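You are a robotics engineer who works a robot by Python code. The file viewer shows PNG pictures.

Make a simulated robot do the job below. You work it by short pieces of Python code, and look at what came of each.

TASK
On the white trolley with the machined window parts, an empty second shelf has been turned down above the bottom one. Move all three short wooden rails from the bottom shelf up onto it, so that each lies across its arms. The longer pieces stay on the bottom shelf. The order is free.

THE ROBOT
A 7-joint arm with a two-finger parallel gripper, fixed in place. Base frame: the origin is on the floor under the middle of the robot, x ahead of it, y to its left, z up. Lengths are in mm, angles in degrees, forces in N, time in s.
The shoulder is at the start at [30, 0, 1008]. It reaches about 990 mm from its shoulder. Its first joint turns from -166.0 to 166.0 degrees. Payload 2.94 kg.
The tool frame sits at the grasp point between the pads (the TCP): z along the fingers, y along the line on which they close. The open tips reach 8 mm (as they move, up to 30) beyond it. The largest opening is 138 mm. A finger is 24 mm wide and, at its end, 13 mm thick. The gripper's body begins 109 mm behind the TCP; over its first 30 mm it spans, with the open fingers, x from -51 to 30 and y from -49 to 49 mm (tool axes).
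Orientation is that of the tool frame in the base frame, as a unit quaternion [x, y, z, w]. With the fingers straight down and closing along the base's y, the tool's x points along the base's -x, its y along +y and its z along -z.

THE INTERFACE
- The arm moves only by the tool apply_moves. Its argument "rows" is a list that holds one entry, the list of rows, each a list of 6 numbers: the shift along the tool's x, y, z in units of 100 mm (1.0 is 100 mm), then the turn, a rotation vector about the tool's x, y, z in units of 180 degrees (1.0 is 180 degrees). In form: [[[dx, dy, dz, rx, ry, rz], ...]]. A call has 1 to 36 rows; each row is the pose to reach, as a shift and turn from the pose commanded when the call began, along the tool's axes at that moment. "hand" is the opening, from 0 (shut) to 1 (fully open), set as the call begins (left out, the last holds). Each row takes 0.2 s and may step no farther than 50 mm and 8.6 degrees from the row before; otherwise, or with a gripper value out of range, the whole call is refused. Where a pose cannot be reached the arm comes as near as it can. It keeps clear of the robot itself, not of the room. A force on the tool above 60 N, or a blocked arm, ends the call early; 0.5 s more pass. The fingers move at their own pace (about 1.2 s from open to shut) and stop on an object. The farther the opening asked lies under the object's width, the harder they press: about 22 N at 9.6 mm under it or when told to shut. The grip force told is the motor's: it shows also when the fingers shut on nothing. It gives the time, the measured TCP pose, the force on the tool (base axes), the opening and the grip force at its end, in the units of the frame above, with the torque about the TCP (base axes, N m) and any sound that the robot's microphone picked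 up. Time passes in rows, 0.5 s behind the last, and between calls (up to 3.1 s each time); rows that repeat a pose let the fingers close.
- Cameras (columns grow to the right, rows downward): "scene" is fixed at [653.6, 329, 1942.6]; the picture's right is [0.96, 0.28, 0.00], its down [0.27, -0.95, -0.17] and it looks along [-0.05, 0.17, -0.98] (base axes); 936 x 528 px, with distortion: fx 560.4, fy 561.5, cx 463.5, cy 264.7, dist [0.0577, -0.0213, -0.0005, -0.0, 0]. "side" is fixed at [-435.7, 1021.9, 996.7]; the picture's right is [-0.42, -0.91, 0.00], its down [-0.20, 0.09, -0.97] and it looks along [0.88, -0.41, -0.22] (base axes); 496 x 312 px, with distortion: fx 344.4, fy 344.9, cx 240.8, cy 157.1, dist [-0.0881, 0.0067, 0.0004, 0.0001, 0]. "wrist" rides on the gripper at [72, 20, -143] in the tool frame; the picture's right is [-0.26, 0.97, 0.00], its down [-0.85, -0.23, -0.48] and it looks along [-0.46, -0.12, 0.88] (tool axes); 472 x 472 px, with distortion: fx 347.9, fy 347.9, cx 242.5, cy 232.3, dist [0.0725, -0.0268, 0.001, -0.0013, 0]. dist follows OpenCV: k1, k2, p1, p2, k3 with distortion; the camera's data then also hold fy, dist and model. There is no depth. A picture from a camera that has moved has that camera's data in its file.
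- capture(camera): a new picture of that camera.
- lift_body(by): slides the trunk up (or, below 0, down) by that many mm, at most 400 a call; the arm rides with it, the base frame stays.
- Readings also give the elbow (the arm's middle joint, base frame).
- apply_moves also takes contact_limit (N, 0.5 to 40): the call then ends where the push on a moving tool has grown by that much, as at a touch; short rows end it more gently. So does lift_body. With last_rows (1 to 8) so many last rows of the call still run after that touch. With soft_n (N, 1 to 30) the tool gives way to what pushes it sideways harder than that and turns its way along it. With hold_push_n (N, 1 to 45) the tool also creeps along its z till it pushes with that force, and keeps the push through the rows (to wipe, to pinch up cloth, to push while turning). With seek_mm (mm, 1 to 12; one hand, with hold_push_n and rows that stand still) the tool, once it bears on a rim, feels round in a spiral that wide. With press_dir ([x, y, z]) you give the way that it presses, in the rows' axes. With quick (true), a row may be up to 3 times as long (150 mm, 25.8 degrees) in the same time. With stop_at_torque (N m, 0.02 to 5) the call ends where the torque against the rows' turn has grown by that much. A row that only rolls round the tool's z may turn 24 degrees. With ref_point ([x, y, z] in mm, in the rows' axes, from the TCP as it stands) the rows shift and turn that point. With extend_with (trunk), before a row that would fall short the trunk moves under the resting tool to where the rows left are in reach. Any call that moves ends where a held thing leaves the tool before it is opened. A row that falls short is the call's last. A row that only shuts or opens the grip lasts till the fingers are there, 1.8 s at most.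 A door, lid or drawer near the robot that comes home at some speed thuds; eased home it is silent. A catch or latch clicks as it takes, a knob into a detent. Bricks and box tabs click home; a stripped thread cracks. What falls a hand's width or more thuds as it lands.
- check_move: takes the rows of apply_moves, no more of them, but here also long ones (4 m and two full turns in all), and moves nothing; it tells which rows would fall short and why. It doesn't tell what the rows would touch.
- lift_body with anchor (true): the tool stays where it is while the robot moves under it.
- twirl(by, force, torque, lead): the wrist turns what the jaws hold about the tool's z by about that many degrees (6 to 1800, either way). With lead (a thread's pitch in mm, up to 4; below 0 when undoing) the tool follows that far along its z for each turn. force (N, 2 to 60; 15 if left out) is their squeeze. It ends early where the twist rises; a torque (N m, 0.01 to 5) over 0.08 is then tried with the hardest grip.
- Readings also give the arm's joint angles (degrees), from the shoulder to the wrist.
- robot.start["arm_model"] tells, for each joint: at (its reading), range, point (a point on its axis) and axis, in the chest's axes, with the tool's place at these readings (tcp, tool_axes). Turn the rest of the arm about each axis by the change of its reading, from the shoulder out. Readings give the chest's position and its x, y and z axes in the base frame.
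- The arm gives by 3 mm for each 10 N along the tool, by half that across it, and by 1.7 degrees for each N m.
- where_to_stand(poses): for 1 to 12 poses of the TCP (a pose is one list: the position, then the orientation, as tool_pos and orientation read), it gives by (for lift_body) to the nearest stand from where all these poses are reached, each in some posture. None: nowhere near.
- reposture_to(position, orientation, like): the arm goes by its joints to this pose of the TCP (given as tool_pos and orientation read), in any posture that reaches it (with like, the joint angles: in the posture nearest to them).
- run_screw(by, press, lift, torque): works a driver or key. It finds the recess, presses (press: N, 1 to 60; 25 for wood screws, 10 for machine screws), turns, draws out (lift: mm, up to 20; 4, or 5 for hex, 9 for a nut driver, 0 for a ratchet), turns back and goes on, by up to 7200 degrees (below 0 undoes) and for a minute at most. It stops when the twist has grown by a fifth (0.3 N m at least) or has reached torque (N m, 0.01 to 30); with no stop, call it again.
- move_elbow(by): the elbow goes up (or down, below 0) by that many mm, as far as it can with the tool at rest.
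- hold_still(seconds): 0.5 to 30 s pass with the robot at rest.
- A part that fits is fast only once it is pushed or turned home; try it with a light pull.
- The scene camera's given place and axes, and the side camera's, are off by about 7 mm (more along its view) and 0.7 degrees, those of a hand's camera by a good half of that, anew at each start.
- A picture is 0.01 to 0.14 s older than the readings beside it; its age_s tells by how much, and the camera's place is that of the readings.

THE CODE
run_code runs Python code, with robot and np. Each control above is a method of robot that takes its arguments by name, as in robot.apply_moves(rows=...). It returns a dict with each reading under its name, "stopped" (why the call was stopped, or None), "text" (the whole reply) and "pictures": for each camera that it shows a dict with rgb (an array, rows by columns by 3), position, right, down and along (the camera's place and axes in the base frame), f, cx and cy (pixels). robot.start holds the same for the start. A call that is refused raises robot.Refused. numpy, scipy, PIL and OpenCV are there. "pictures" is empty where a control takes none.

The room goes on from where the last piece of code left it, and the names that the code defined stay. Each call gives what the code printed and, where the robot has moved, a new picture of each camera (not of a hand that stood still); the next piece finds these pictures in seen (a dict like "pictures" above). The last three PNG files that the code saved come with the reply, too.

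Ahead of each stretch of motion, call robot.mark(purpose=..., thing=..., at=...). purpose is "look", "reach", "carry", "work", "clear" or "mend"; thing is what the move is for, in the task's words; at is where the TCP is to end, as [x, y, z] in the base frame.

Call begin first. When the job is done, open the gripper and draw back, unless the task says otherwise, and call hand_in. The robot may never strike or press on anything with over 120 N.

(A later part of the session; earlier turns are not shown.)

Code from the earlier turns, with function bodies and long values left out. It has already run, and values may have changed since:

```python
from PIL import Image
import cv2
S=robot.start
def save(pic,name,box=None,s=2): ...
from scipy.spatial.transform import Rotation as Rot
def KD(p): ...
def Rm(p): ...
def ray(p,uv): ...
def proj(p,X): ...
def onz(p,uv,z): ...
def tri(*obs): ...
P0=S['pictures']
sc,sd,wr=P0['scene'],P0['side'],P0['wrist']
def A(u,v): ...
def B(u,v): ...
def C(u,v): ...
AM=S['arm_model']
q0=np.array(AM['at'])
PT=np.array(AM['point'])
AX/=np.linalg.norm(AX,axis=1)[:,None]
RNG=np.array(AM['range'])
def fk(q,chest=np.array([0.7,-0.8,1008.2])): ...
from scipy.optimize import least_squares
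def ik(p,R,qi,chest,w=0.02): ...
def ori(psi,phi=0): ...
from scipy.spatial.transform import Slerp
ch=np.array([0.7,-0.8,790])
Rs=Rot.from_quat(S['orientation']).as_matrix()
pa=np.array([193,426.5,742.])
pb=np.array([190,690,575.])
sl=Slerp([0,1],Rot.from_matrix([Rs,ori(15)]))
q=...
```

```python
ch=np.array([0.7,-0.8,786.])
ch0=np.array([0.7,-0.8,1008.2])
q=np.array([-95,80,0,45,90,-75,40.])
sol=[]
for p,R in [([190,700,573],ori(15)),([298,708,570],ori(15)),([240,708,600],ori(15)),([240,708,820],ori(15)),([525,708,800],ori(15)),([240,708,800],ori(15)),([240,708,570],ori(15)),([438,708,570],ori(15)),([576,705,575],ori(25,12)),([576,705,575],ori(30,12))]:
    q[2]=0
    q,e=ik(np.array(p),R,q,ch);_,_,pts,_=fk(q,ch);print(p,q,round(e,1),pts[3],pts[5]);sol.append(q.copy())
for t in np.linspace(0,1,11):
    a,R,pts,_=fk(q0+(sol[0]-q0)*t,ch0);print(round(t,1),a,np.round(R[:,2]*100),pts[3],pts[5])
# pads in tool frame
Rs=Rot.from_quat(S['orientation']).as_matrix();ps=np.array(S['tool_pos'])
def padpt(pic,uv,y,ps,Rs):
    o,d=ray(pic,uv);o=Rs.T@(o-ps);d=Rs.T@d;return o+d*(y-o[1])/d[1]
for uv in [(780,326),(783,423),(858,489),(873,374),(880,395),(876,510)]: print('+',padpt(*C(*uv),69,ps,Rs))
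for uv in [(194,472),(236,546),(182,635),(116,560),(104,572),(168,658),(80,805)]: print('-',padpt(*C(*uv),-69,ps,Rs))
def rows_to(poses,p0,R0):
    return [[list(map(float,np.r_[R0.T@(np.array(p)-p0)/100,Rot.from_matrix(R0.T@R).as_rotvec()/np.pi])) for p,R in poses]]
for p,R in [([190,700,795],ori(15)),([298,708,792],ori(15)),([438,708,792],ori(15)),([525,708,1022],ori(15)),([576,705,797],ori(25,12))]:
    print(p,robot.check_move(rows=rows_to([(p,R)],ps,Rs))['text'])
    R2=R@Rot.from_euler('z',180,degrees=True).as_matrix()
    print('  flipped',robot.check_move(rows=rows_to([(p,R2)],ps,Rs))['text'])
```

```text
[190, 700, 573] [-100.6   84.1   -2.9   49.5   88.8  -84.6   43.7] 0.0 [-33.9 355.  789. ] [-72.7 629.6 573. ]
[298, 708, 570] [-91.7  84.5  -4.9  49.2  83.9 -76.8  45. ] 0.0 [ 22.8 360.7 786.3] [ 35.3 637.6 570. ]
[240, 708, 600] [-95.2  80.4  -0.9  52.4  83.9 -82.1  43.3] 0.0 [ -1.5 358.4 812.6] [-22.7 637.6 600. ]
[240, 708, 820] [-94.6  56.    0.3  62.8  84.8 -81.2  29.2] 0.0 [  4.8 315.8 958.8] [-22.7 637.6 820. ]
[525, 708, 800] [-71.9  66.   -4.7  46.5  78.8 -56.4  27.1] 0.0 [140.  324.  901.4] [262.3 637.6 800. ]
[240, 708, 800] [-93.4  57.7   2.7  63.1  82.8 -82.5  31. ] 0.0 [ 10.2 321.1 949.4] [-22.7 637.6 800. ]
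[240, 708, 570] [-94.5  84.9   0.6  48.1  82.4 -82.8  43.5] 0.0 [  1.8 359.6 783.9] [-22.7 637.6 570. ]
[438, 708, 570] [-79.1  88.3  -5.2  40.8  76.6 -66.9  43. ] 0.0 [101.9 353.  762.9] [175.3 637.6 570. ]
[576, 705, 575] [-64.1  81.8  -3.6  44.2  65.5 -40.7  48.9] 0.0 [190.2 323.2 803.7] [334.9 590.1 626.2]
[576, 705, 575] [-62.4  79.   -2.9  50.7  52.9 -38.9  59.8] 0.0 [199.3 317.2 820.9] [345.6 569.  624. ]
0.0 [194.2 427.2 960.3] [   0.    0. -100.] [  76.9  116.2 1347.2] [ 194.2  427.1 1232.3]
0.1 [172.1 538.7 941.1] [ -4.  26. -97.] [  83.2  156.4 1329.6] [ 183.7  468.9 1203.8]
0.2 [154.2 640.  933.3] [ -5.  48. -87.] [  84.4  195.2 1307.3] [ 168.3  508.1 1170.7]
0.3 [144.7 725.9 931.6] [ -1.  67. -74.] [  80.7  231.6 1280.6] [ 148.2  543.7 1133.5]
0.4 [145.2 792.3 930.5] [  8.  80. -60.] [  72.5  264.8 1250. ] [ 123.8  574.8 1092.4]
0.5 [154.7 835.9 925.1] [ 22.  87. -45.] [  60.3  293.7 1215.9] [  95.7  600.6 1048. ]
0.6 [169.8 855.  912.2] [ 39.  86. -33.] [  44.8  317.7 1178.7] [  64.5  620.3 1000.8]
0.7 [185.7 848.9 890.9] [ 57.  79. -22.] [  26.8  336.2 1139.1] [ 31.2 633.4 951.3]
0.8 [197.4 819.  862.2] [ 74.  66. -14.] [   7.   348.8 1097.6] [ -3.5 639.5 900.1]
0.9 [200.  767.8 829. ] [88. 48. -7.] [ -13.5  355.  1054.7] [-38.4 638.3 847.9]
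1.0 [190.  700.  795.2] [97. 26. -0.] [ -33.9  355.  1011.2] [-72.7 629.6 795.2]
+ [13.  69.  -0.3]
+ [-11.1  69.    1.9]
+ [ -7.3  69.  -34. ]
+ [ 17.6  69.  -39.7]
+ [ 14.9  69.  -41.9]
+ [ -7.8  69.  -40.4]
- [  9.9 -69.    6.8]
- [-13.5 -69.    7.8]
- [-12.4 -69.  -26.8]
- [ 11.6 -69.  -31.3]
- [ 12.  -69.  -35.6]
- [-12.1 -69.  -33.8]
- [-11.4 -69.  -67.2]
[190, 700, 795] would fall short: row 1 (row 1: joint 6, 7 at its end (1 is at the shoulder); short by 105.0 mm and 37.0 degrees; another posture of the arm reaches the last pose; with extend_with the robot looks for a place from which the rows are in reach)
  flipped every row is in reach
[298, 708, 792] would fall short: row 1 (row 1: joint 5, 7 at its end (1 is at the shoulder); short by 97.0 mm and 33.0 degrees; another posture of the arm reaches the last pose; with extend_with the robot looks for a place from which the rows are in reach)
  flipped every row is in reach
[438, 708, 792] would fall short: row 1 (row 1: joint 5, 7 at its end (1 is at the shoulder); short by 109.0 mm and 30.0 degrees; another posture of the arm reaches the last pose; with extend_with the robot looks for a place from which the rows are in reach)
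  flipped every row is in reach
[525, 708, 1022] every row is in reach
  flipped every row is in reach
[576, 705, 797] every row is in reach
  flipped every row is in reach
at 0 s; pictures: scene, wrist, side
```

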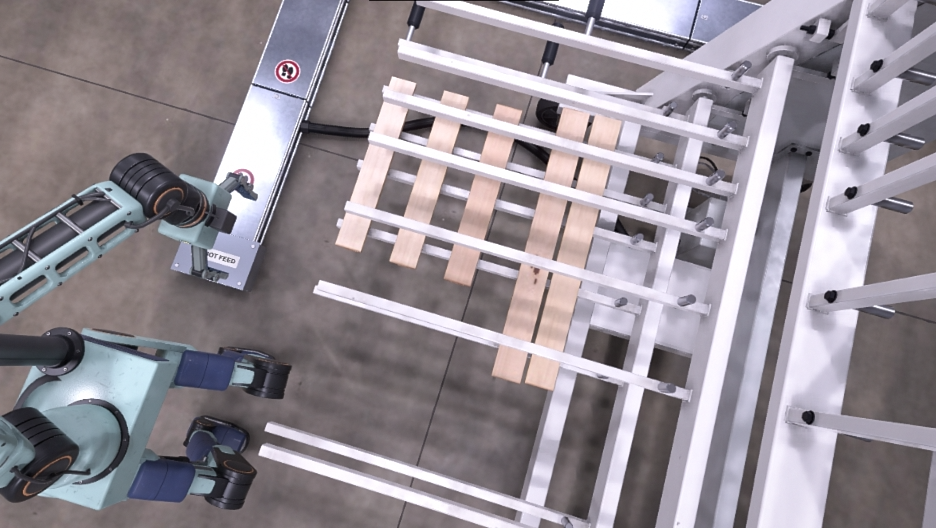

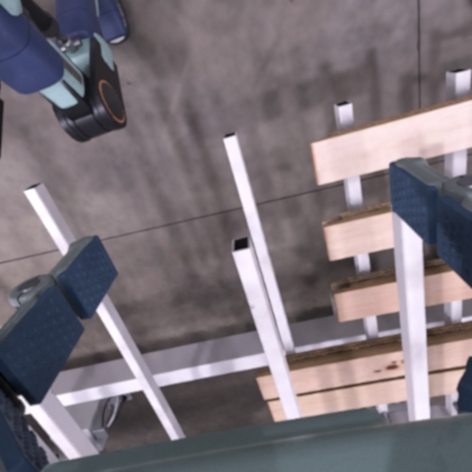

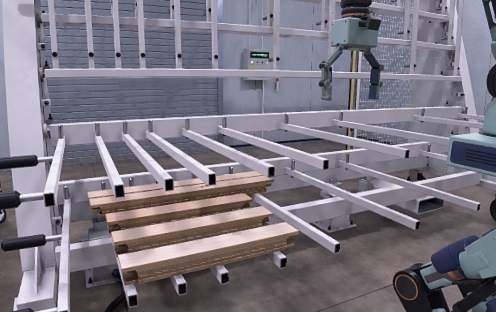

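```python
for p,psi in [([170,700,850],15),([170,700,850],30),([170,700,850],45),([170,720,850],45),([170,700,880],45)]:
    p=np.array(p,float)
    q,e=ik(p,ori(psi),np.array([-95,70,0,60,90,-60,40.]),ch0)
    dev=0;tr=[]
    for t in np.linspace(0,1,21):
        a,R,pts,_=fk(q0+(q-q0)*t,ch0);u=np.clip((a-ps)@(p-ps)/((p-ps)@(p-ps)),0,1);dev=max(dev,np.linalg.norm(a-ps-u*(p-ps)));tr.append(a)
    print(p,psi,q,round(e,1),round(dev),np.max(tr,0),np.min(tr,0))
```

```text
[170. 700. 850.] 15 [-103.6   76.9   -5.3   54.9   92.1  -84.6   41.7] 0.0 175 [194.2 846.4 960.3] [137.1 427.2 850. ]
[170. 700. 850.] 30 [-104.8   67.3   -8.    78.1   78.7  -73.8   58. ] 0.0 100 [194.2 790.5 960.3] [126.9 427.2 850. ]
[170. 700. 850.] 45 [-100.6   61.3   -6.2   93.8   56.8  -71.    72.5] 0.0 52 [194.2 747.8 960.3] [136.1 427.2 844.8]
[170. 720. 850.] 45 [-100.6   63.1   -6.8   89.    57.8  -68.9   70.1] 0.0 47 [194.2 764.4 960.3] [138.4 427.2 848. ]
[170. 700. 880.] 45 [-100.2   57.2   -5.7   95.7   56.8  -70.2   70.4] 0.0 51 [194.2 745.9 960.3] [134.4 427.2 871.6]
at 0 s; pictures: none, as the robot has not moved
```

```python
p=np.array([170,700,850.])
q,e=ik(p,ori(30),np.array([-95,70,5,60,90,-60,40.]),ch0);print(q)
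robot.mark(purpose='reach',thing='front short wooden rail on the bottom shelf',at=[298,708,570])
r=robot.reposture_to(position=p.tolist(),orientation=Rot.from_matrix(ori(30)).as_quat().tolist(),like=q.tolist())
print(r['text'])
```

```text
[-103.3   67.2   -5.6   78.1   77.   -75.3   57.7]
clock: 3.7
tool_pos: [170.3, 699.0, 849.4]
orientation: [0.352, 0.612, 0.613, 0.353]
ft_force: [0.3, 0.3, 1.1]
torque: [-0.02, -0.01, 0.03]
gripper_width: 138.2
gripper_force: 0.0
joint angles: [-102.2, 66.9, -3.9, 78.5, 75.7, -76.2, 57.7]
elbow: [-39.0, 338.6, 1118.1]
trunk travel left (down, up): [-228.0, 225.0]
chest position: [0.7, -0.8, 1008.5]
chest axes: [[1.0, 0.0, 0.0], [0.0, 1.0, 0.0], [0.0, 0.0, 1.0]]
at 4 s; pictures: scene, wrist, side
```

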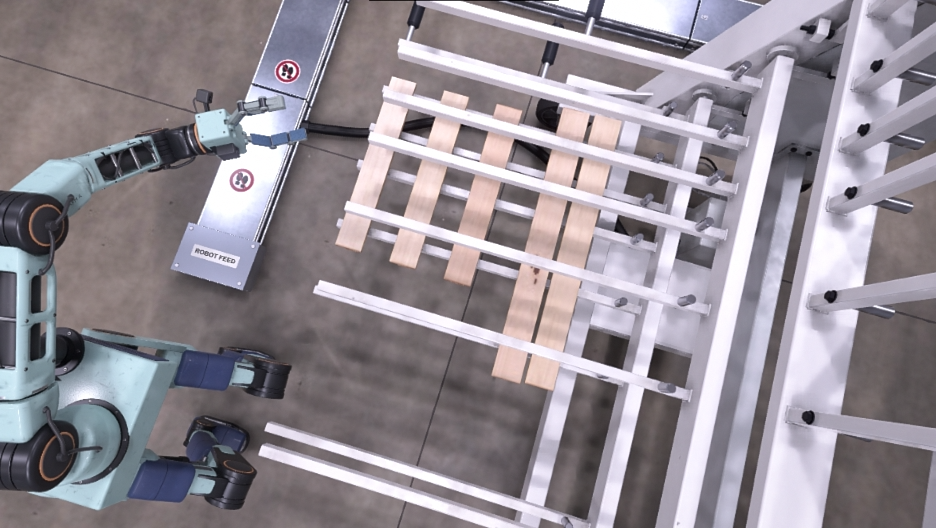

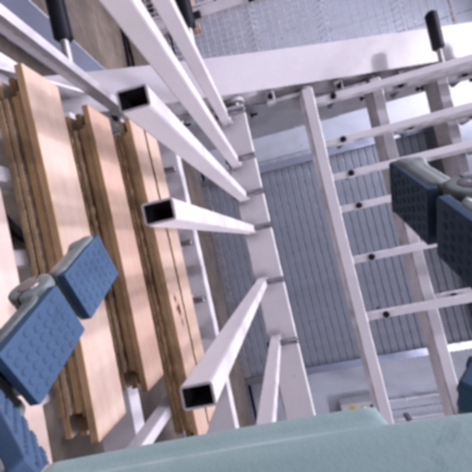

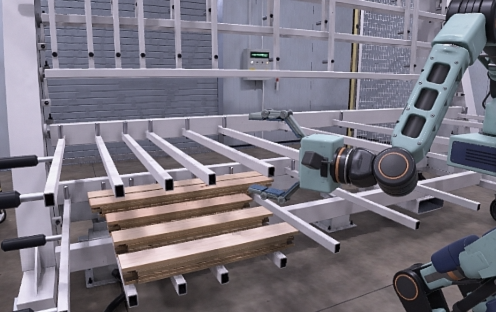

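```python
P1=dict(seen);r1=r
r=robot.lift_body(by=-222)
print(r['text'])
save(P1['wrist'],'a.png',(90,60,300,430),4)
save(P1['scene'],'b.png',(120,60,320,200),6)
save(P1['side'],'c.png',(235,90,435,220),6)
```

```text
clock: 6.9
tool_pos: [170.1, 699.8, 628.3]
orientation: [0.352, 0.612, 0.613, 0.353]
ft_force: [-0.4, -0.5, 0.6]
torque: [0.0, 0.01, -0.02]
gripper_width: 138.2
gripper_force: 0.2
joint angles: [-102.0, 67.0, -3.8, 78.3, 75.6, -76.2, 57.7]
elbow: [-39.8, 340.7, 896.7]
trunk travel left (down, up): [-6.0, 447.0]
chest position: [0.5, -1.7, 788.7]
chest axes: [[1.0, 0.0, 0.0], [0.0, 1.0, 0.0], [0.0, 0.0, 1.0]]
at 7 s; pictures: scene, wrist, side, a.png, b.png, c.png
```

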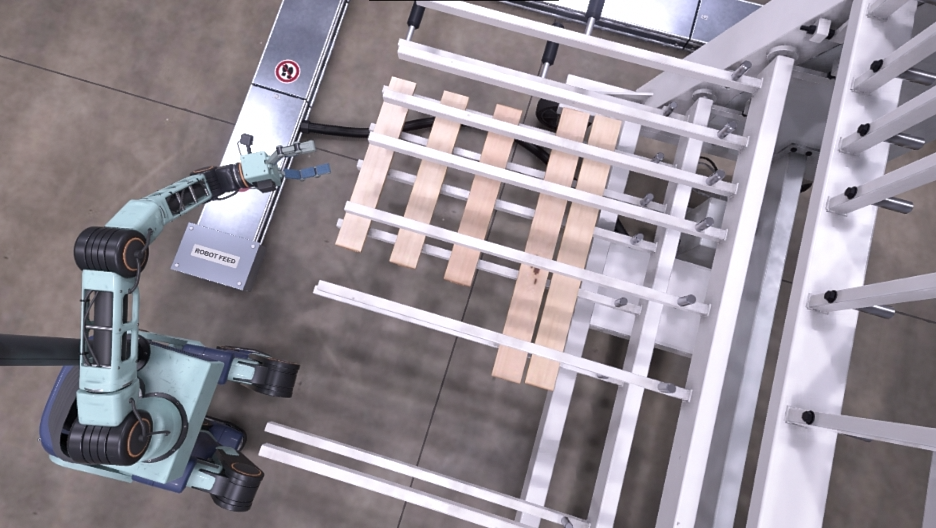

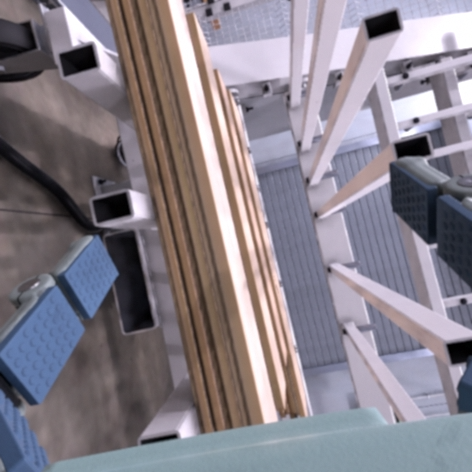

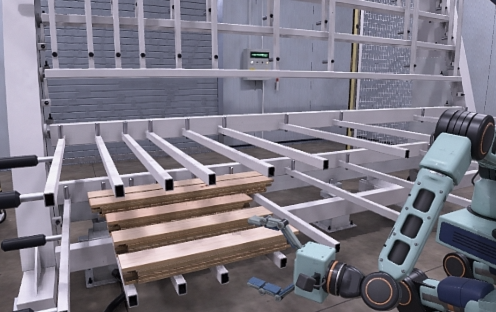

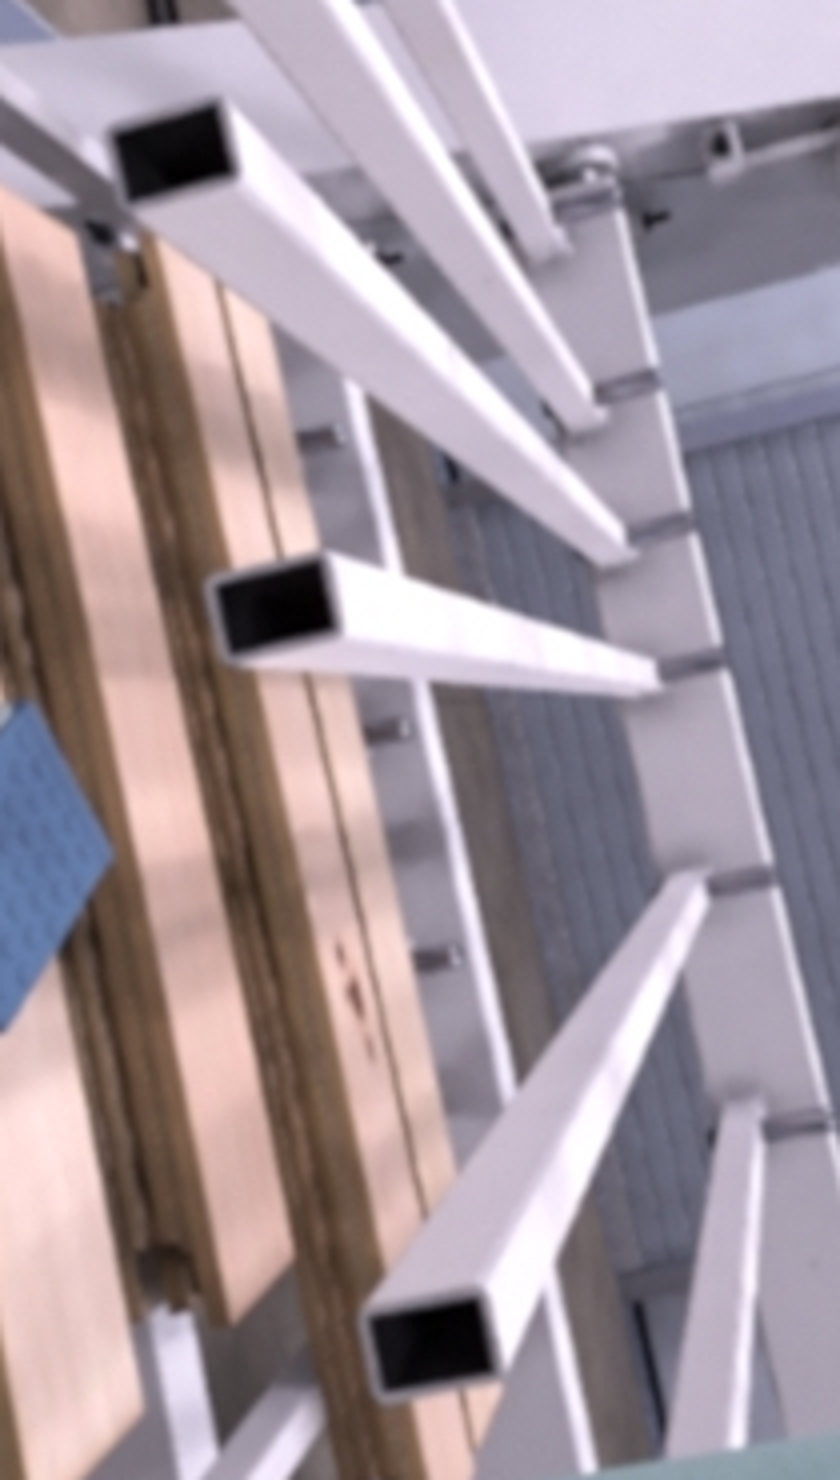

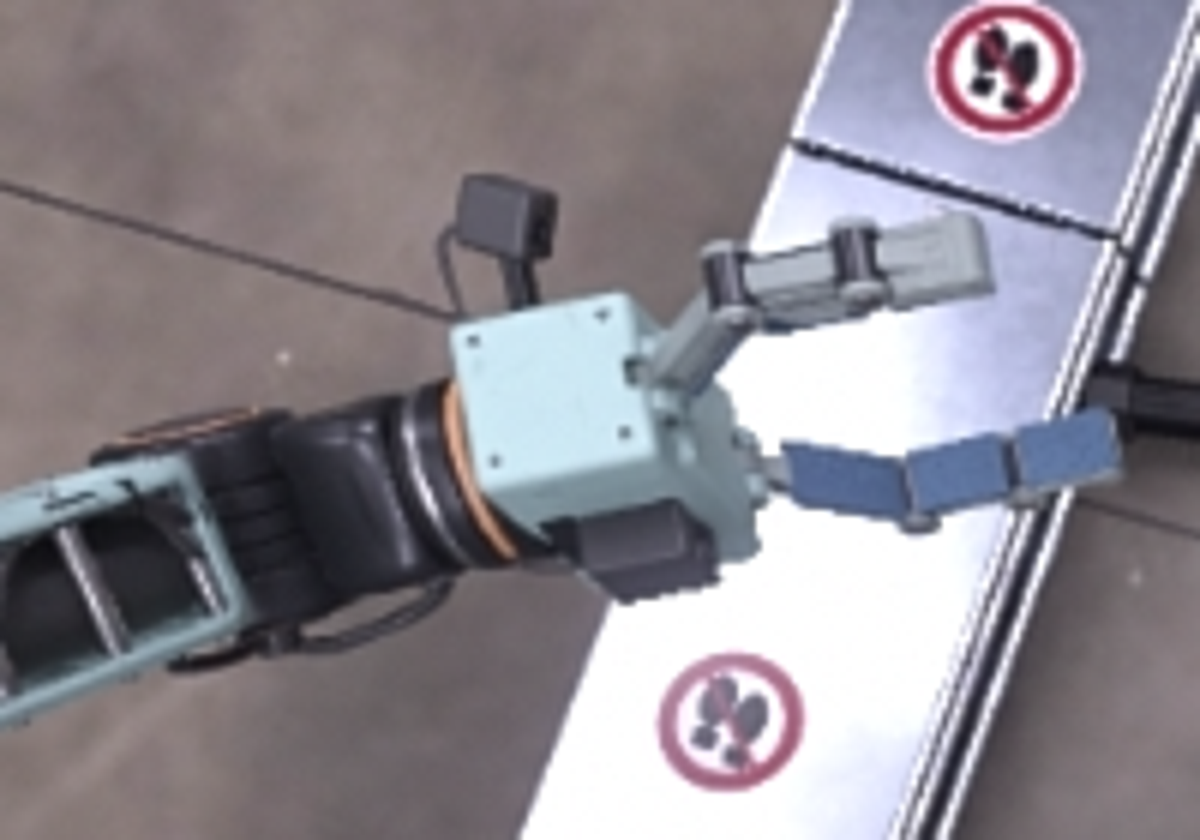

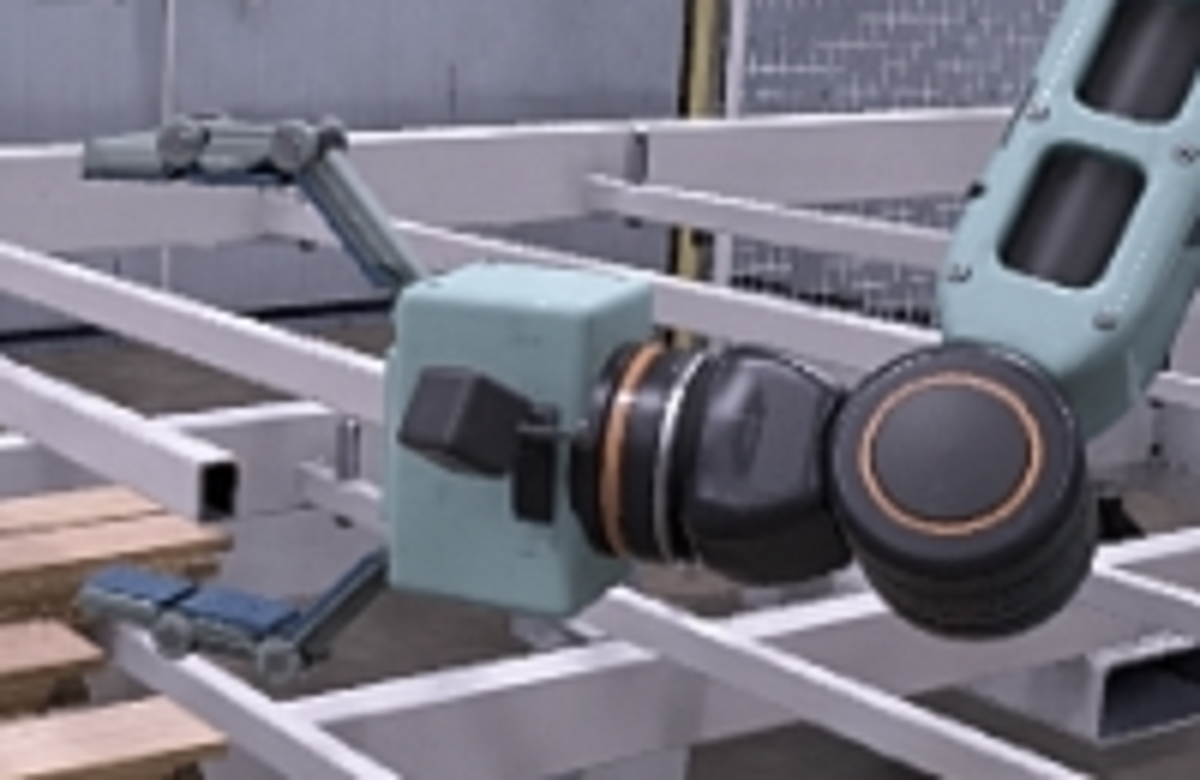

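```python
P2=dict(seen);r2=r
save(P2['wrist'],'a.png',(40,0,280,250),5)
save(P2['wrist'],'b.png',(322,0,472,380),4)
save(P2['wrist'],'c.png',(110,272,330,472),5)
```

```text
at 7 s; pictures: a.png, b.png, c.png
```

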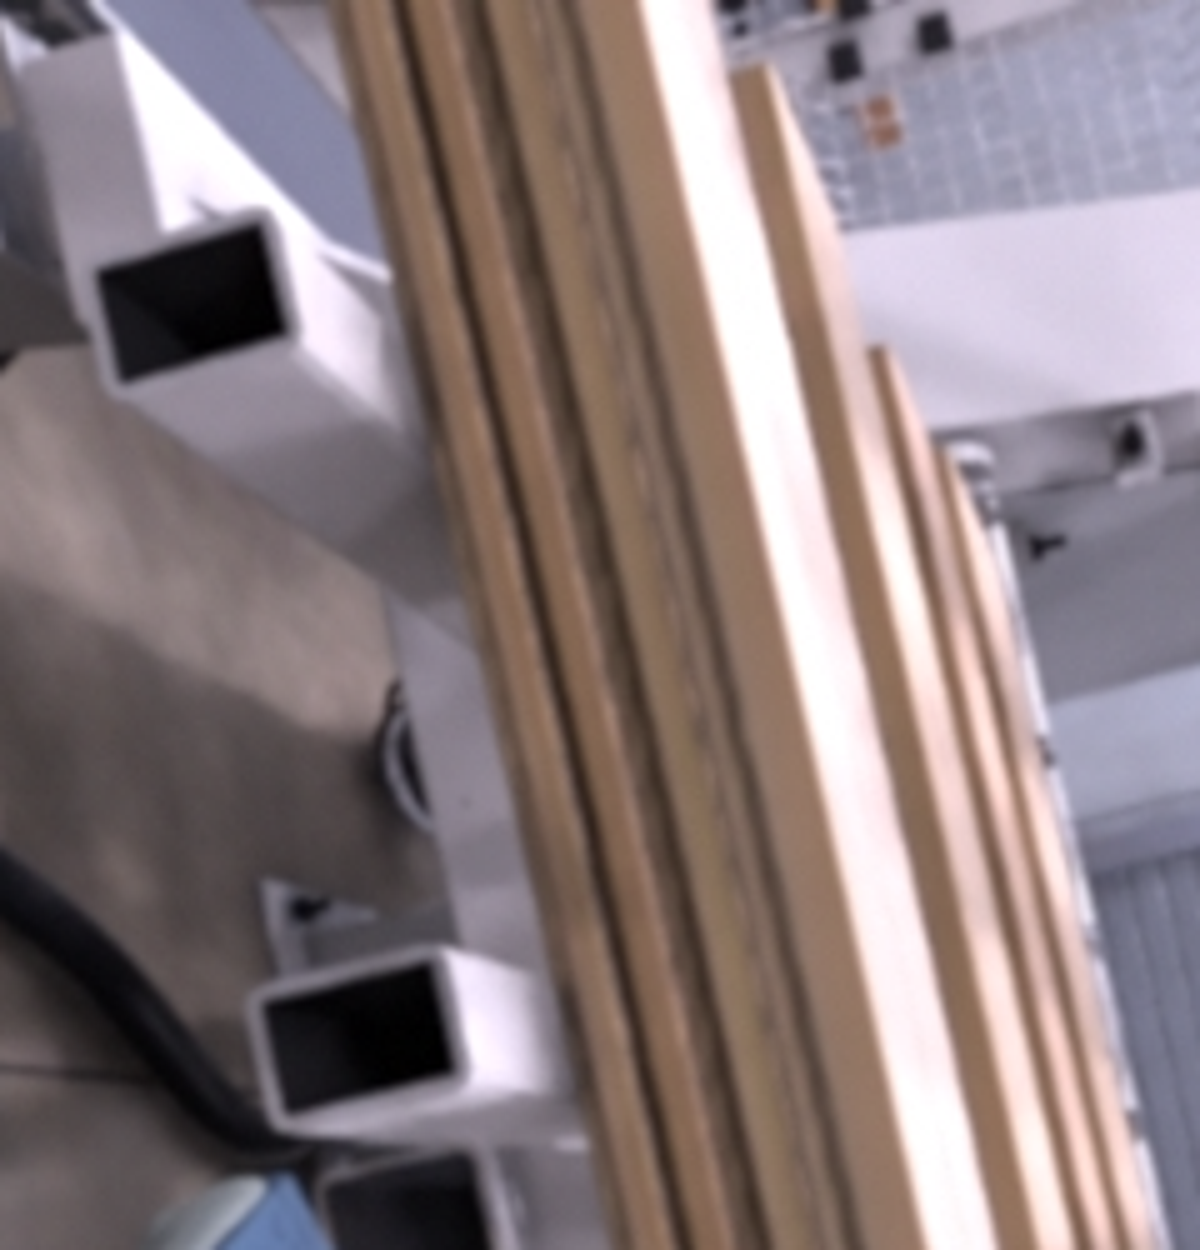

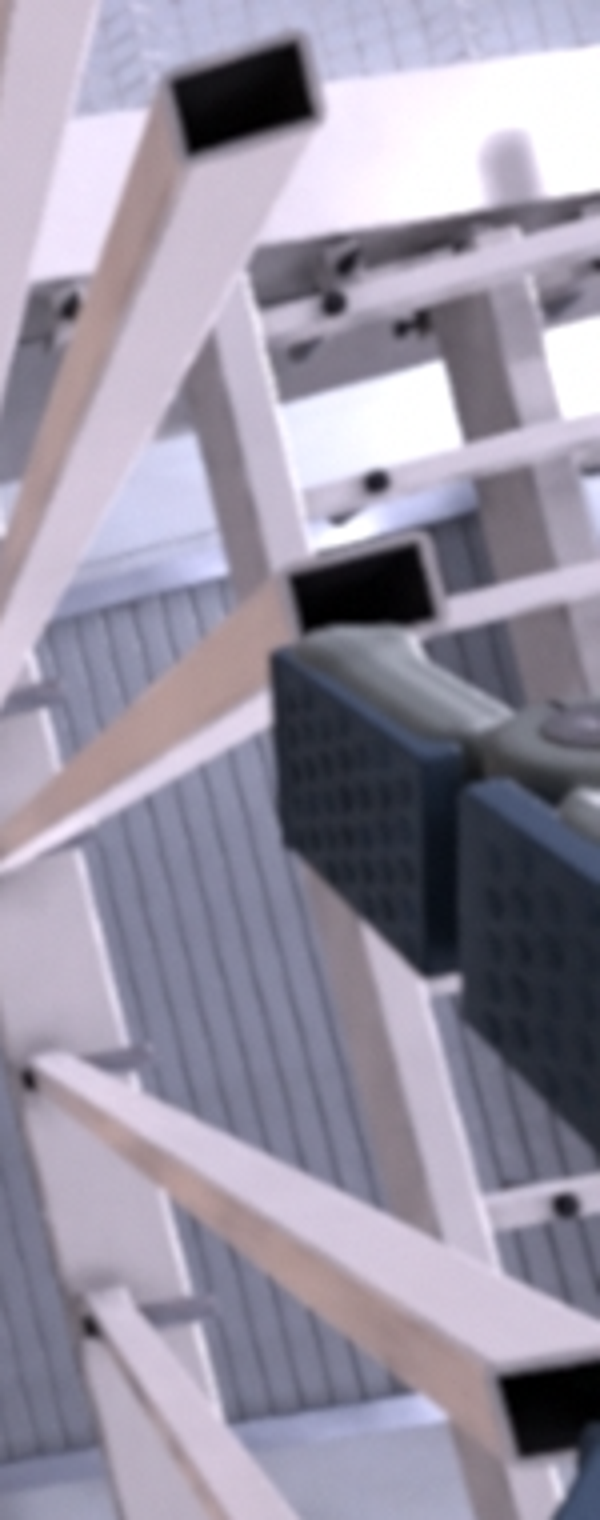

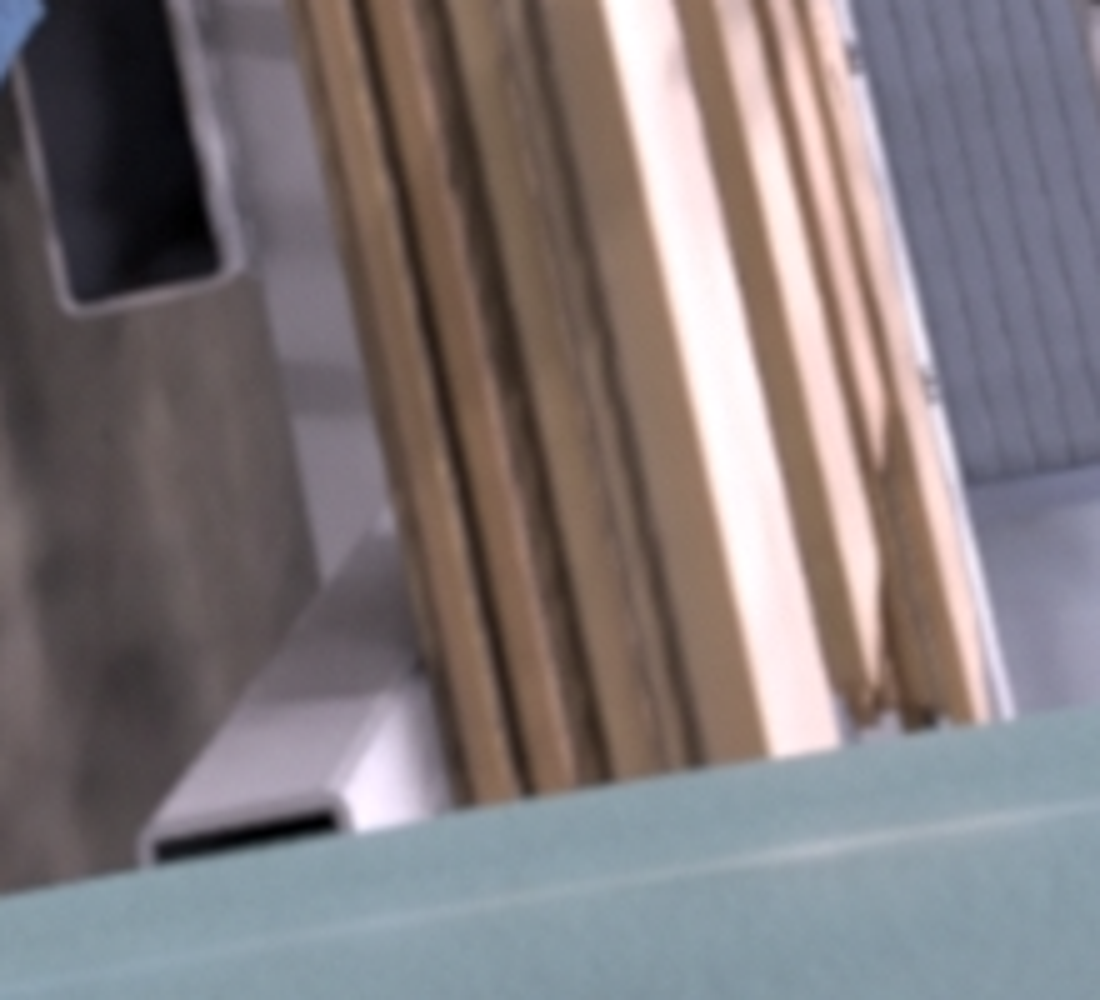

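```python
def px(u,v,x0,y0,s): return (x0+(u+.5)/s-.5,y0+(v+.5)/s-.5)
def corr(p,d):
    M=Rm(p);q=dict(p);q['position']=p['position']+M.T@d[:3]
    M2=Rot.from_rotvec(np.radians(d[3:])).as_matrix()@M
    q['right'],q['down'],q['along']=M2;return q
def pose(r): return np.array(r['tool_pos'],float),Rot.from_quat(r['orientation']).as_matrix()
w0,w1,w2=P0['wrist'],P1['wrist'],P2['wrist']
names=['xU','xL','zU','zL','y1','y2','y3','y4','y5','y6','yaw','xp','zp','zr','xr1','xr2','xr3','wr','ya','yb','tip','pl']
v0=np.array([319,247,772,543,960,849,746,581,397,60,0,1058,820,597,306,447,587,66,517,978,8,35.])
def obs(g):
    Rz=Rot.from_euler('z',g['yaw'],degrees=True).as_matrix();c=np.array([300,746,0.])
    T=lambda x,y,z:Rz@(np.array([x,y,z])-c)+c
    U=lambda i,dy=0,dz=0:T(g['xU'],g['y%d'%i]+dy,g['zU']+dz)
    L=lambda i,dy=0,dz=0:T(g['xL'],g['y%d'%i]+dy,g['zL']+dz)
    Rr=lambda i,far,left:T(g['xr%d'%i]+(far-.5)*g['wr'],g['yb'] if left else g['ya'],g['zr'])
    o=[]
    def a(X,u,v,w=1):o.append((0,sc,X,A(u,v)[1],w))
    def b(X,u,v,w=1):o.append((1,sd,X,B(u,v)[1],w))
    def c0(X,u,v,w=1):o.append((2,w0,X,C(u,v)[1],w))
    a(U(3),238,408);a(U(4),168,617);a(U(5),73,867,.5);a(U(2),280,287,.5);a(L(2),242,380);a(L(3),205,490);a(L(4),143,666)
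    o.append((0,sc,U(6),(260,451),1));o.append((0,sc,L(6),(266,428),1))
    for i,uv in zip(range(1,7),[(357,572),(507,553),(635,537),(814,514),(978,492),(1220,461)]):b(U(i,0,-15),*uv,2)
    for i,uv in zip(range(1,7),[(399,901),(545,866),(674,834),(848,788),(1012,744),(1252,675)]):b(L(i,0,-15),*uv,2)
    c0(U(5,0,-15),482,487);c0(L(5,0,-15),459,269);c0(L(4,0,-15),686,206);c0(L(3,0,-15),917,141);c0(L(6,0,-15),65,373)
    for i,uv in [(2,(173,152)),(3,(275,607)),(4,(431,1344))]:o.append((2,w1,U(i,0,-15),px(*uv,90,60,4),2))
    for i,uv in [(2,(192,303)),(3,(358,1038))]:o.append((2,w2,L(i,0,-15),px(*uv,40,0,5),2))
    o.append((2,w2,U(2,0,-15),px(243,98,322,0,4),2))
    o.append((2,w2,U(3,8,-15),px(353,558,322,0,4),1))
    o.append((2,w2,U(4,0,-28),px(508,1416,322,0,4),1))
    o.append((2,w2,L(4,8,-15),px(244,825,110,272,5),1))
    for i,ua,ub in [(4,(1203,897),(561,357)),(3,(1258,665),(451,362)),(1,(1325,375),(292,370))]:
        X=T(g['xp'],g['y%d'%i],g['zp']);a(X,*ua,.7);b(X,*ub,1)
    for i,uv in [(4,(705,885)),(3,(660,670)),(2,(628,535)),(1,(595,392))]:o.append((2,w1,T(g['xp'],g['y%d'%i],g['zU']),px(*uv,90,60,4),.7))
    for i,uv in [(4,(775,875)),(3,(724,659)),(2,(694,519)),(1,(660,377))]:o.append((2,w1,T(g['xp'],g['y%d'%i],g['zp']),px(*uv,90,60,4),.7))
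    for k,ua,ub,uc in [((1,0,0),(136,732),(896,694),(621,287)),((1,1,0),(212,754),(857,667),(637,371)),((1,0,1),(306,229),(368,809),None),((1,1,1),(379,249),(355,765),None),((2,0,0),(299,783),(818,638),(645,453)),((2,1,0),(376,805),(787,618),(660,523)),((2,0,1),(463,271),(343,725),None),((2,1,1),(537,291),(333,696),None),((3,0,0),(462,835),(756,596),(665,587)),((3,1,0),(541,857),(731,580),(678,645)),((3,0,1),(620,311),(325,665),None),((3,1,1),(697,332),(316,642),None)]:
        a(Rr(*k),*ua);b(Rr(*k),*ub)
        if uc:c0(Rr(*k),*uc,.5)
    p,R=pose(S);t=g['tip'];l=g['pl']
    for X,uv in [((12,69,t),(780,326)),((-12,69,t),(783,423)),((12,69,t-l),(858,378)),((-12,69,t-l),(858,489)),((12,-69,t),(194,472)),((-12,-69,t),(236,546)),((-12,-69,t-l),(182,635)),((12,-69,t-l),(130,556))]:c0(p+R@np.array(X),*uv,.2)
    p,R=pose(r1)
    o.append((0,sc,p+R@np.array([0,-69,t]),px(1112,432,120,60,6),1))
    o.append((0,sc,p+R@np.array([0,76,t]),px(985,250,120,60,6),1))
    o.append((1,sd,p+R@np.array([12,69,t]),px(83,179,235,90,6),1))
    o.append((1,sd,p+R@np.array([12,-69,t]),px(84,584,235,90,6),1))
    return o
sig=np.array([5,5,9,.5,.5,.5]*2+[2.5,2.5,4,.3,.3,.3])
def res(x):
    g=dict(zip(names,x[18:]));out=[x[:18]/sig,[(g['tip']-8)/1.]]
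    for k,p,X,uv,w in obs(g): out.append(w*(proj(corr(p,x[6*k:6*k+6]),X)[0]-uv)/.8)
    return np.concatenate(out)
fit=least_squares(res,np.r_[np.zeros(18),v0],loss='soft_l1',diff_step=None,x_scale=1.)
sdv=np.sqrt(np.diag(np.linalg.inv(fit.jac.T@fit.jac)))
print(np.round(fit.x[:18].reshape(3,6),2).tolist())
G=dict(zip(names,fit.x[18:]));print({n:(round(a,1),round(b,1)) for n,a,b in zip(names,fit.x[18:].tolist(),sdv[18:].tolist())})
print('rms',np.sqrt(np.mean(fit.fun**2)),np.abs(fit.fun).max())
DC={'scene':fit.x[:6],'side':fit.x[6:12],'wrist':fit.x[12:18]}
W=corr(w2,DC['wrist'])
def onx(p,uv,x):
    o,d=ray(p,uv); return o+d*(x-o[0])/d[0]
print('rail bottom edge on L3',onz(W,px(568,1040,40,0,5),G['zL']),onz(W,px(415,400,40,0,5),G['zL']))
print('rail top near edge',onx(W,px(870,1000,40,0,5),G['xr1']-G['wr']/2),'far',onx(W,px(938,1000,40,0,5),G['xr1']+G['wr']/2))
save(w1,'a.png',(0,50,150,200),6);save(w1,'b.png',(40,320,220,472),6)
```

```text
[[-0.54, 0.94, -4.21, 0.09, 0.19, 0.56], [0.94, 2.93, -0.76, -0.23, -0.59, -0.02], [-1.59, -0.7, 1.77, 0.09, -0.18, 0.29]]
{'xU': (312.6, 1.0), 'xL': (241.2, 1.1), 'zU': (775.8, 0.6), 'zL': (548.4, 0.7), 'y1': (954.8, 1.1), 'y2': (844.6, 0.6), 'y3': (739.6, 0.6), 'y4': (574.3, 0.7), 'y5': (393.0, 1.0), 'y6': (47.3, 1.8), 'yaw': (0.1, 0.1), 'xp': (1048.4, 2.8), 'zp': (827.3, 1.9), 'zr': (599.7, 1.2), 'xr1': (300.7, 1.4), 'xr2': (440.9, 1.5), 'xr3': (580.7, 1.8), 'wr': (66.2, 1.1), 'ya': (507.9, 1.1), 'yb': (970.7, 1.3), 'tip': (7.7, 0.8), 'pl': (35.0, 1.7)}
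rms 0.7542407711833279 2.544484107029632
rail bottom edge on L3 [279.5 738.8 548.4] [276.2 843.  548.4]
rail top near edge [267.7 731.7 599.9] far [333.8 738.8 600.3]
at 7 s; pictures: a.png, b.png
```

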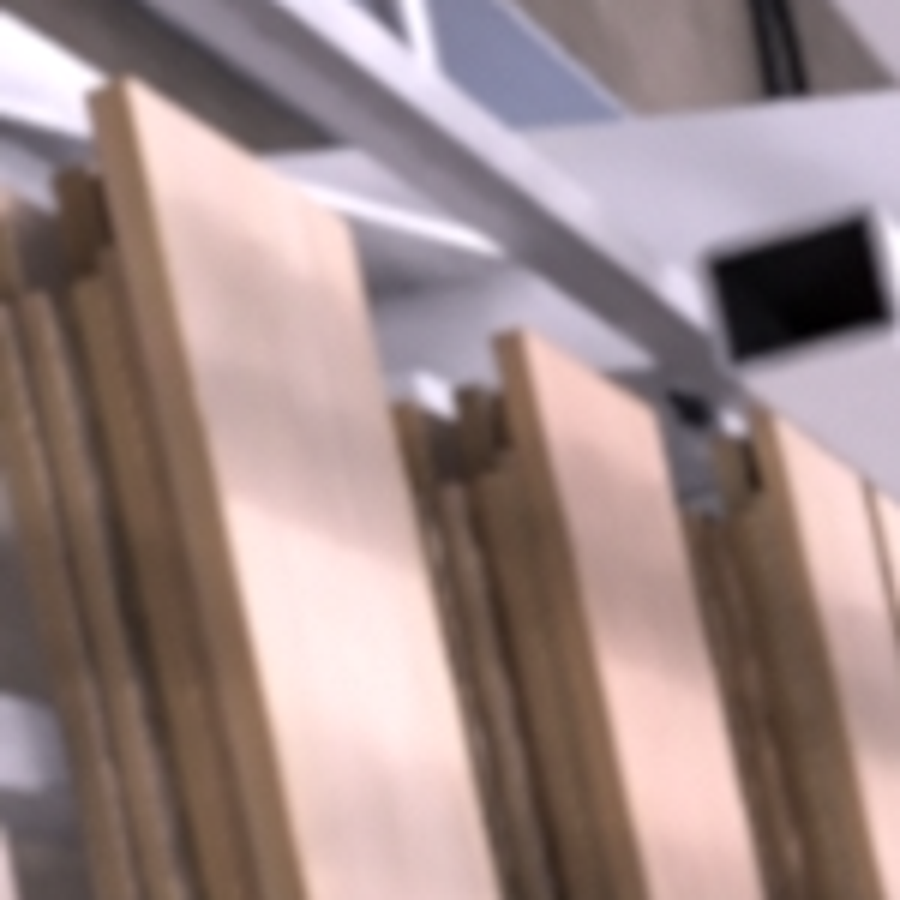

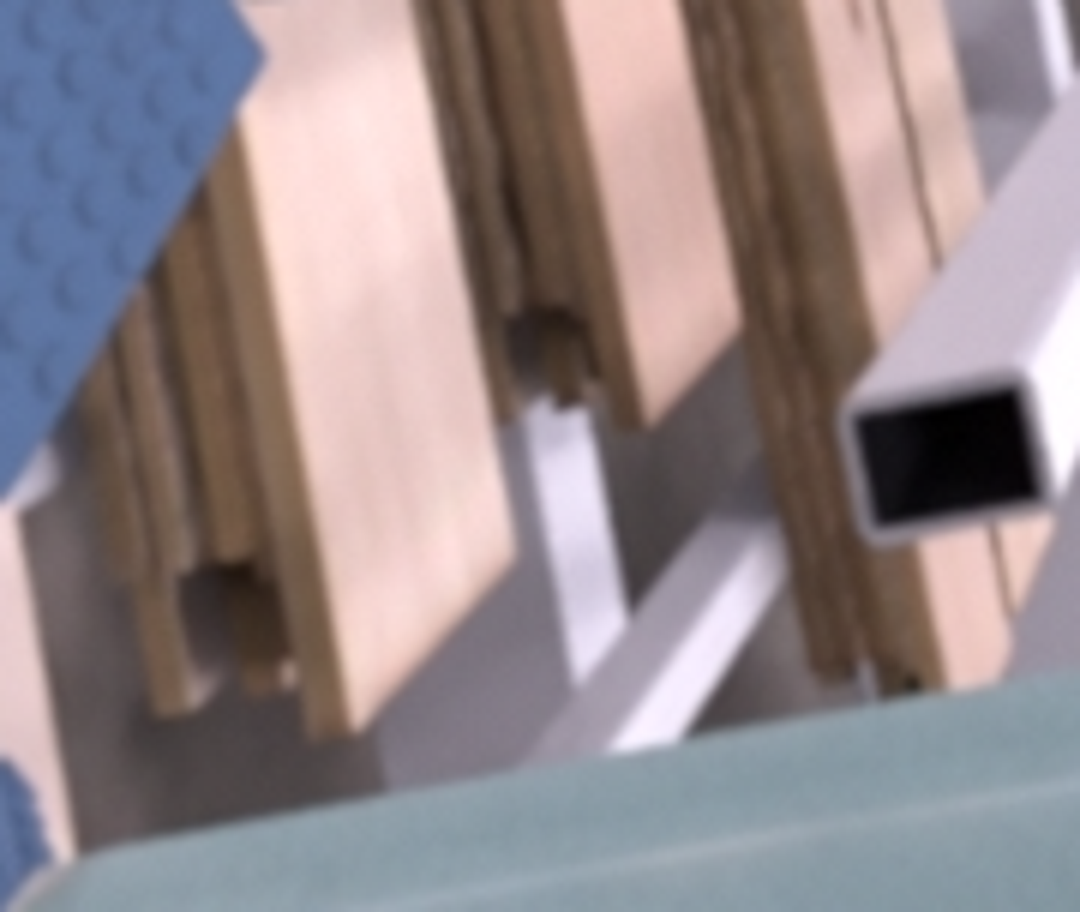

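```python
from scipy.ndimage import gaussian_filter1d
CMD=np.array([170,700,628,30,0.])   # x,y,z,yaw,pitch
def plan(wps,step=30,blend=12,start=None):
    W=np.array([CMD if start is None else start]+[list(w) for w in wps],float)
    d=np.diff(W,axis=0);L=np.sqrt((d[:,:3]**2).sum(1)+((d[:,3:]*4)**2).sum(1));s=np.r_[0,np.cumsum(L)]
    ss=np.linspace(0,s[-1],max(int(s[-1])*2,20)+1);D=np.array([np.interp(ss,s,W[:,k]) for k in range(5)]).T
    if blend and len(wps)>1:
        sg=blend/(ss[1]-ss[0]);m=int(4*sg)+1
        E=np.pad(D,((m,m),(0,0)),mode='reflect',reflect_type='odd');D=gaussian_filter1d(E,sg,axis=0)[m:-m]
    n=2
    while True:
        i=np.arange(n);v=np.minimum(1,np.minimum((i+.8)/2.5,(n-i-.4)/3.5))
        if v.sum()*step>=s[-1]:break
        n+=1
    u=np.cumsum(v)/v.sum()*s[-1]
    return np.array([np.interp(u,ss,D[:,k]) for k in range(5)]).T
def torows(T): return rows_to([(t[:3],ori(t[3],t[4])) for t in T],CMD[:3],ori(CMD[3],CMD[4]))
def go(T,**kw):
    global CMD,r
    rows=torows(T)
    c=robot.check_move(rows=rows)['text']
    if 'every row is in reach' not in c: raise RuntimeError(c)
    r=robot.apply_moves(rows=rows,**kw);CMD=np.array(T[-1],float)
    print('cmd',CMD,'|',r['stopped'],'pos',r['tool_pos'],'F',r['ft_force'],'T',r['torque'],'w',r['gripper_width'],r['gripper_force'],'\n   q',r['joint angles'],'elbow',r['elbow'],'chest',r['chest position'],'rot err',np.degrees(Rot.from_matrix(pose(r)[1]@ori(CMD[3],CMD[4]).T).as_rotvec()))
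    ex=[l for l in r['text'].split('\n') if l.split(':')[0] not in S]
    if ex: print('   ',ex)
    if r['stopped']: raise RuntimeError(r['text'])
    return r
def grip(h,n=1): return go(np.array([CMD]*n),hand=h)
T=plan([[205,700,574,15,0],[295,702,574,15,0]],step=24);print(T)
robot.mark(purpose='reach',thing='front short wooden rail on the bottom shelf',at=[295,702,574])
go(T,hand=0.63);
```

```text
[[172.7 700.  623.8  28.8   0. ]
 [178.8 700.  614.5  26.2   0. ]
 [187.2 700.  601.5  22.6   0. ]
 [195.7 700.  588.6  19.1   0. ]
 [206.2 700.1 577.8  16.    0. ]
 [223.9 700.4 574.2  15.1   0. ]
 [244.8 700.9 574.   15.    0. ]
 [266.  701.4 574.   15.    0. ]
 [281.7 701.7 574.   15.    0. ]
 [291.4 701.9 574.   15.    0. ]
 [295.  702.  574.   15.    0. ]]
cmd [295. 702. 574.  15.   0.] | None pos [295.1, 701.6, 574.1] F [-0.8, -0.3, 0.8] T [0.01, -0.01, -0.02] w 87.3 0.0 
   q [-91.4, 82.6, -3.4, 52.9, 82.2, -77.8, 46.8] elbow [23.8, 361.6, 799.7] chest [0.5, -1.7, 788.7] rot err [ 0.1  0.1 -0.1]
    ["joints allow a turn about the tool's z of: [120.0, -210.0]"]
at 9 s; pictures: scene, wrist, side
```

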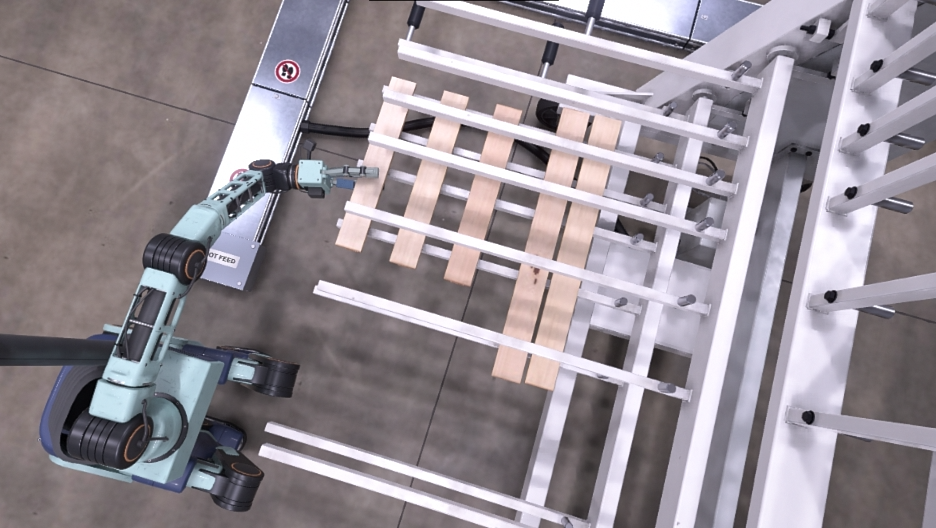

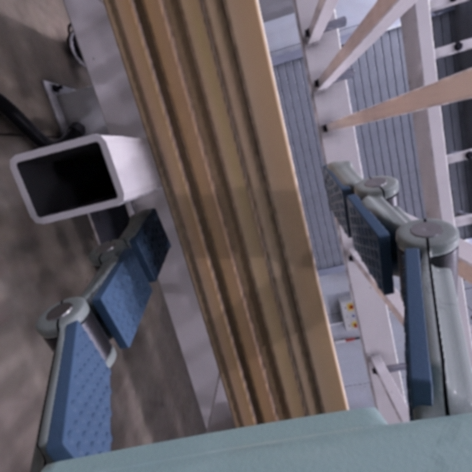

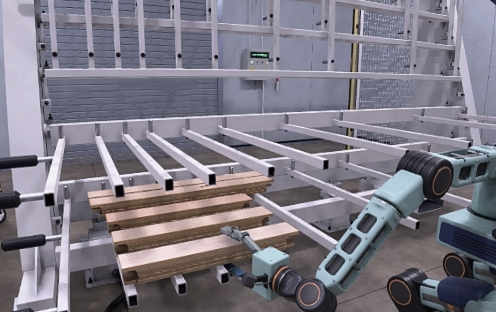

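```python
P3=dict(seen);r3=r
W=corr(P3['wrist'],DC['wrist'])
print('top edge',onx(W,(300,200),267.6),'bottom',onx(W,(166,200),278),'L3',onx(W,(65,179),241.2))
print('tip',[padpt(W,uv,-43.6,*pose(r)) for uv in [(155,209),(171,245)]])
grip(0.0);
```

```text
top edge [267.6 712.2 599.7] bottom [278.  723.3 547.8] L3 [241.2 739.3 532.3]
tip [array([ 11.6, -43.6,  18.9]), array([-10.8, -43.6,  19.9])]
cmd [295. 702. 574.  15.   0.] | None pos [294.1, 702.5, 575.9] F [0.0, 0.1, 4.1] T [-0.04, 0.13, 0.12] w 52.0 21.7 
   q [-91.4, 82.8, -3.4, 52.5, 82.1, -78.0, 46.6] elbow [20.4, 362.1, 797.2] chest [0.4, -1.9, 788.7] rot err [ 0.3 -0.2  0.1]
    ['mean force: [-0.28, -0.5, 2.53]', "joints allow a turn about the tool's z of: [120.0, -210.0]"]
at 11 s; pictures: scene, wrist, side
```

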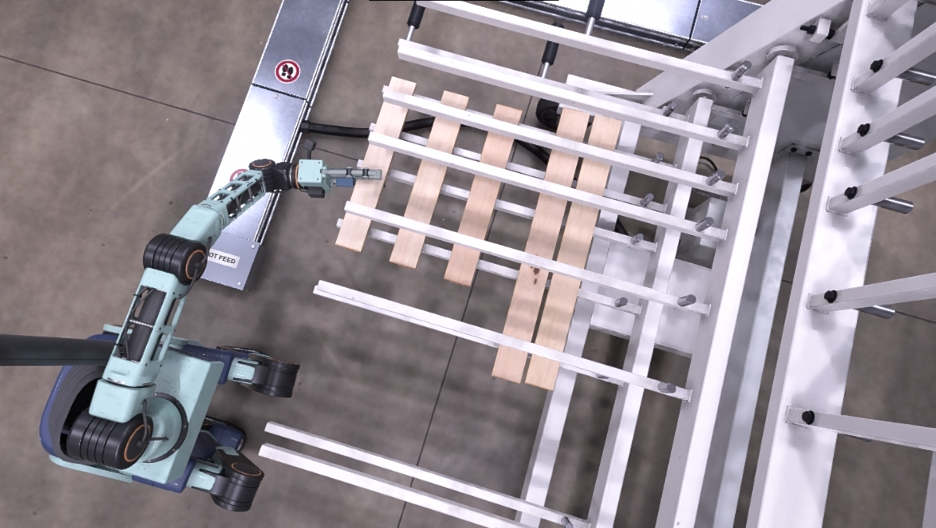

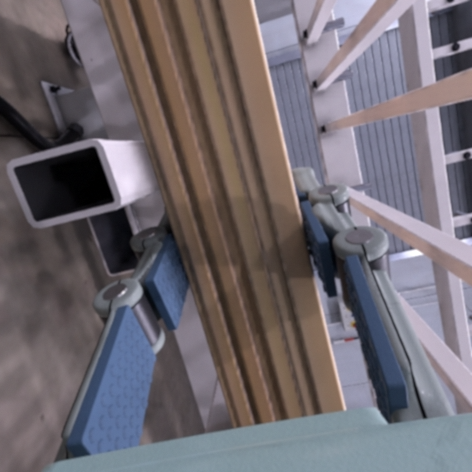

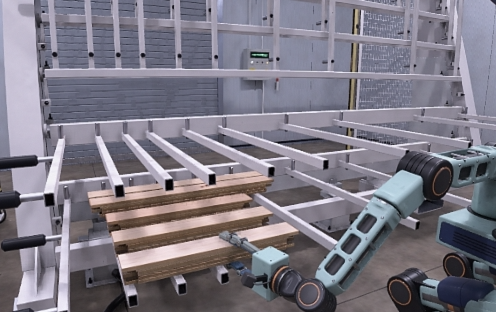

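```python
P4=dict(seen);r4=r
robot.mark(purpose='carry',thing='first short wooden rail, onto the second shelf',at=[534,702,803])
T=plan([[295,702,596,15,0],[240,702,660,15,0]],step=20,blend=8)
go(T);
save(seen['side'],'a.png',(60,130,400,312),3) if False else None
```

```text
cmd [240. 702. 660.  15.   0.] | None pos [240.2, 701.7, 659.0] F [0.3, -0.3, -5.3] T [-0.23, 0.02, 0.01] w 52.0 22.0 
   q [-96.1, 71.1, -2.5, 61.2, 85.2, -81.3, 42.6] elbow [-4.5, 351.9, 871.5] chest [0.1, 1.6, 785.1] rot err [-0.2 -0.   0.1]
    ["joints allow a turn about the tool's z of: [130.0, -210.0]"]
at 13 s; pictures: scene, wrist, side
```

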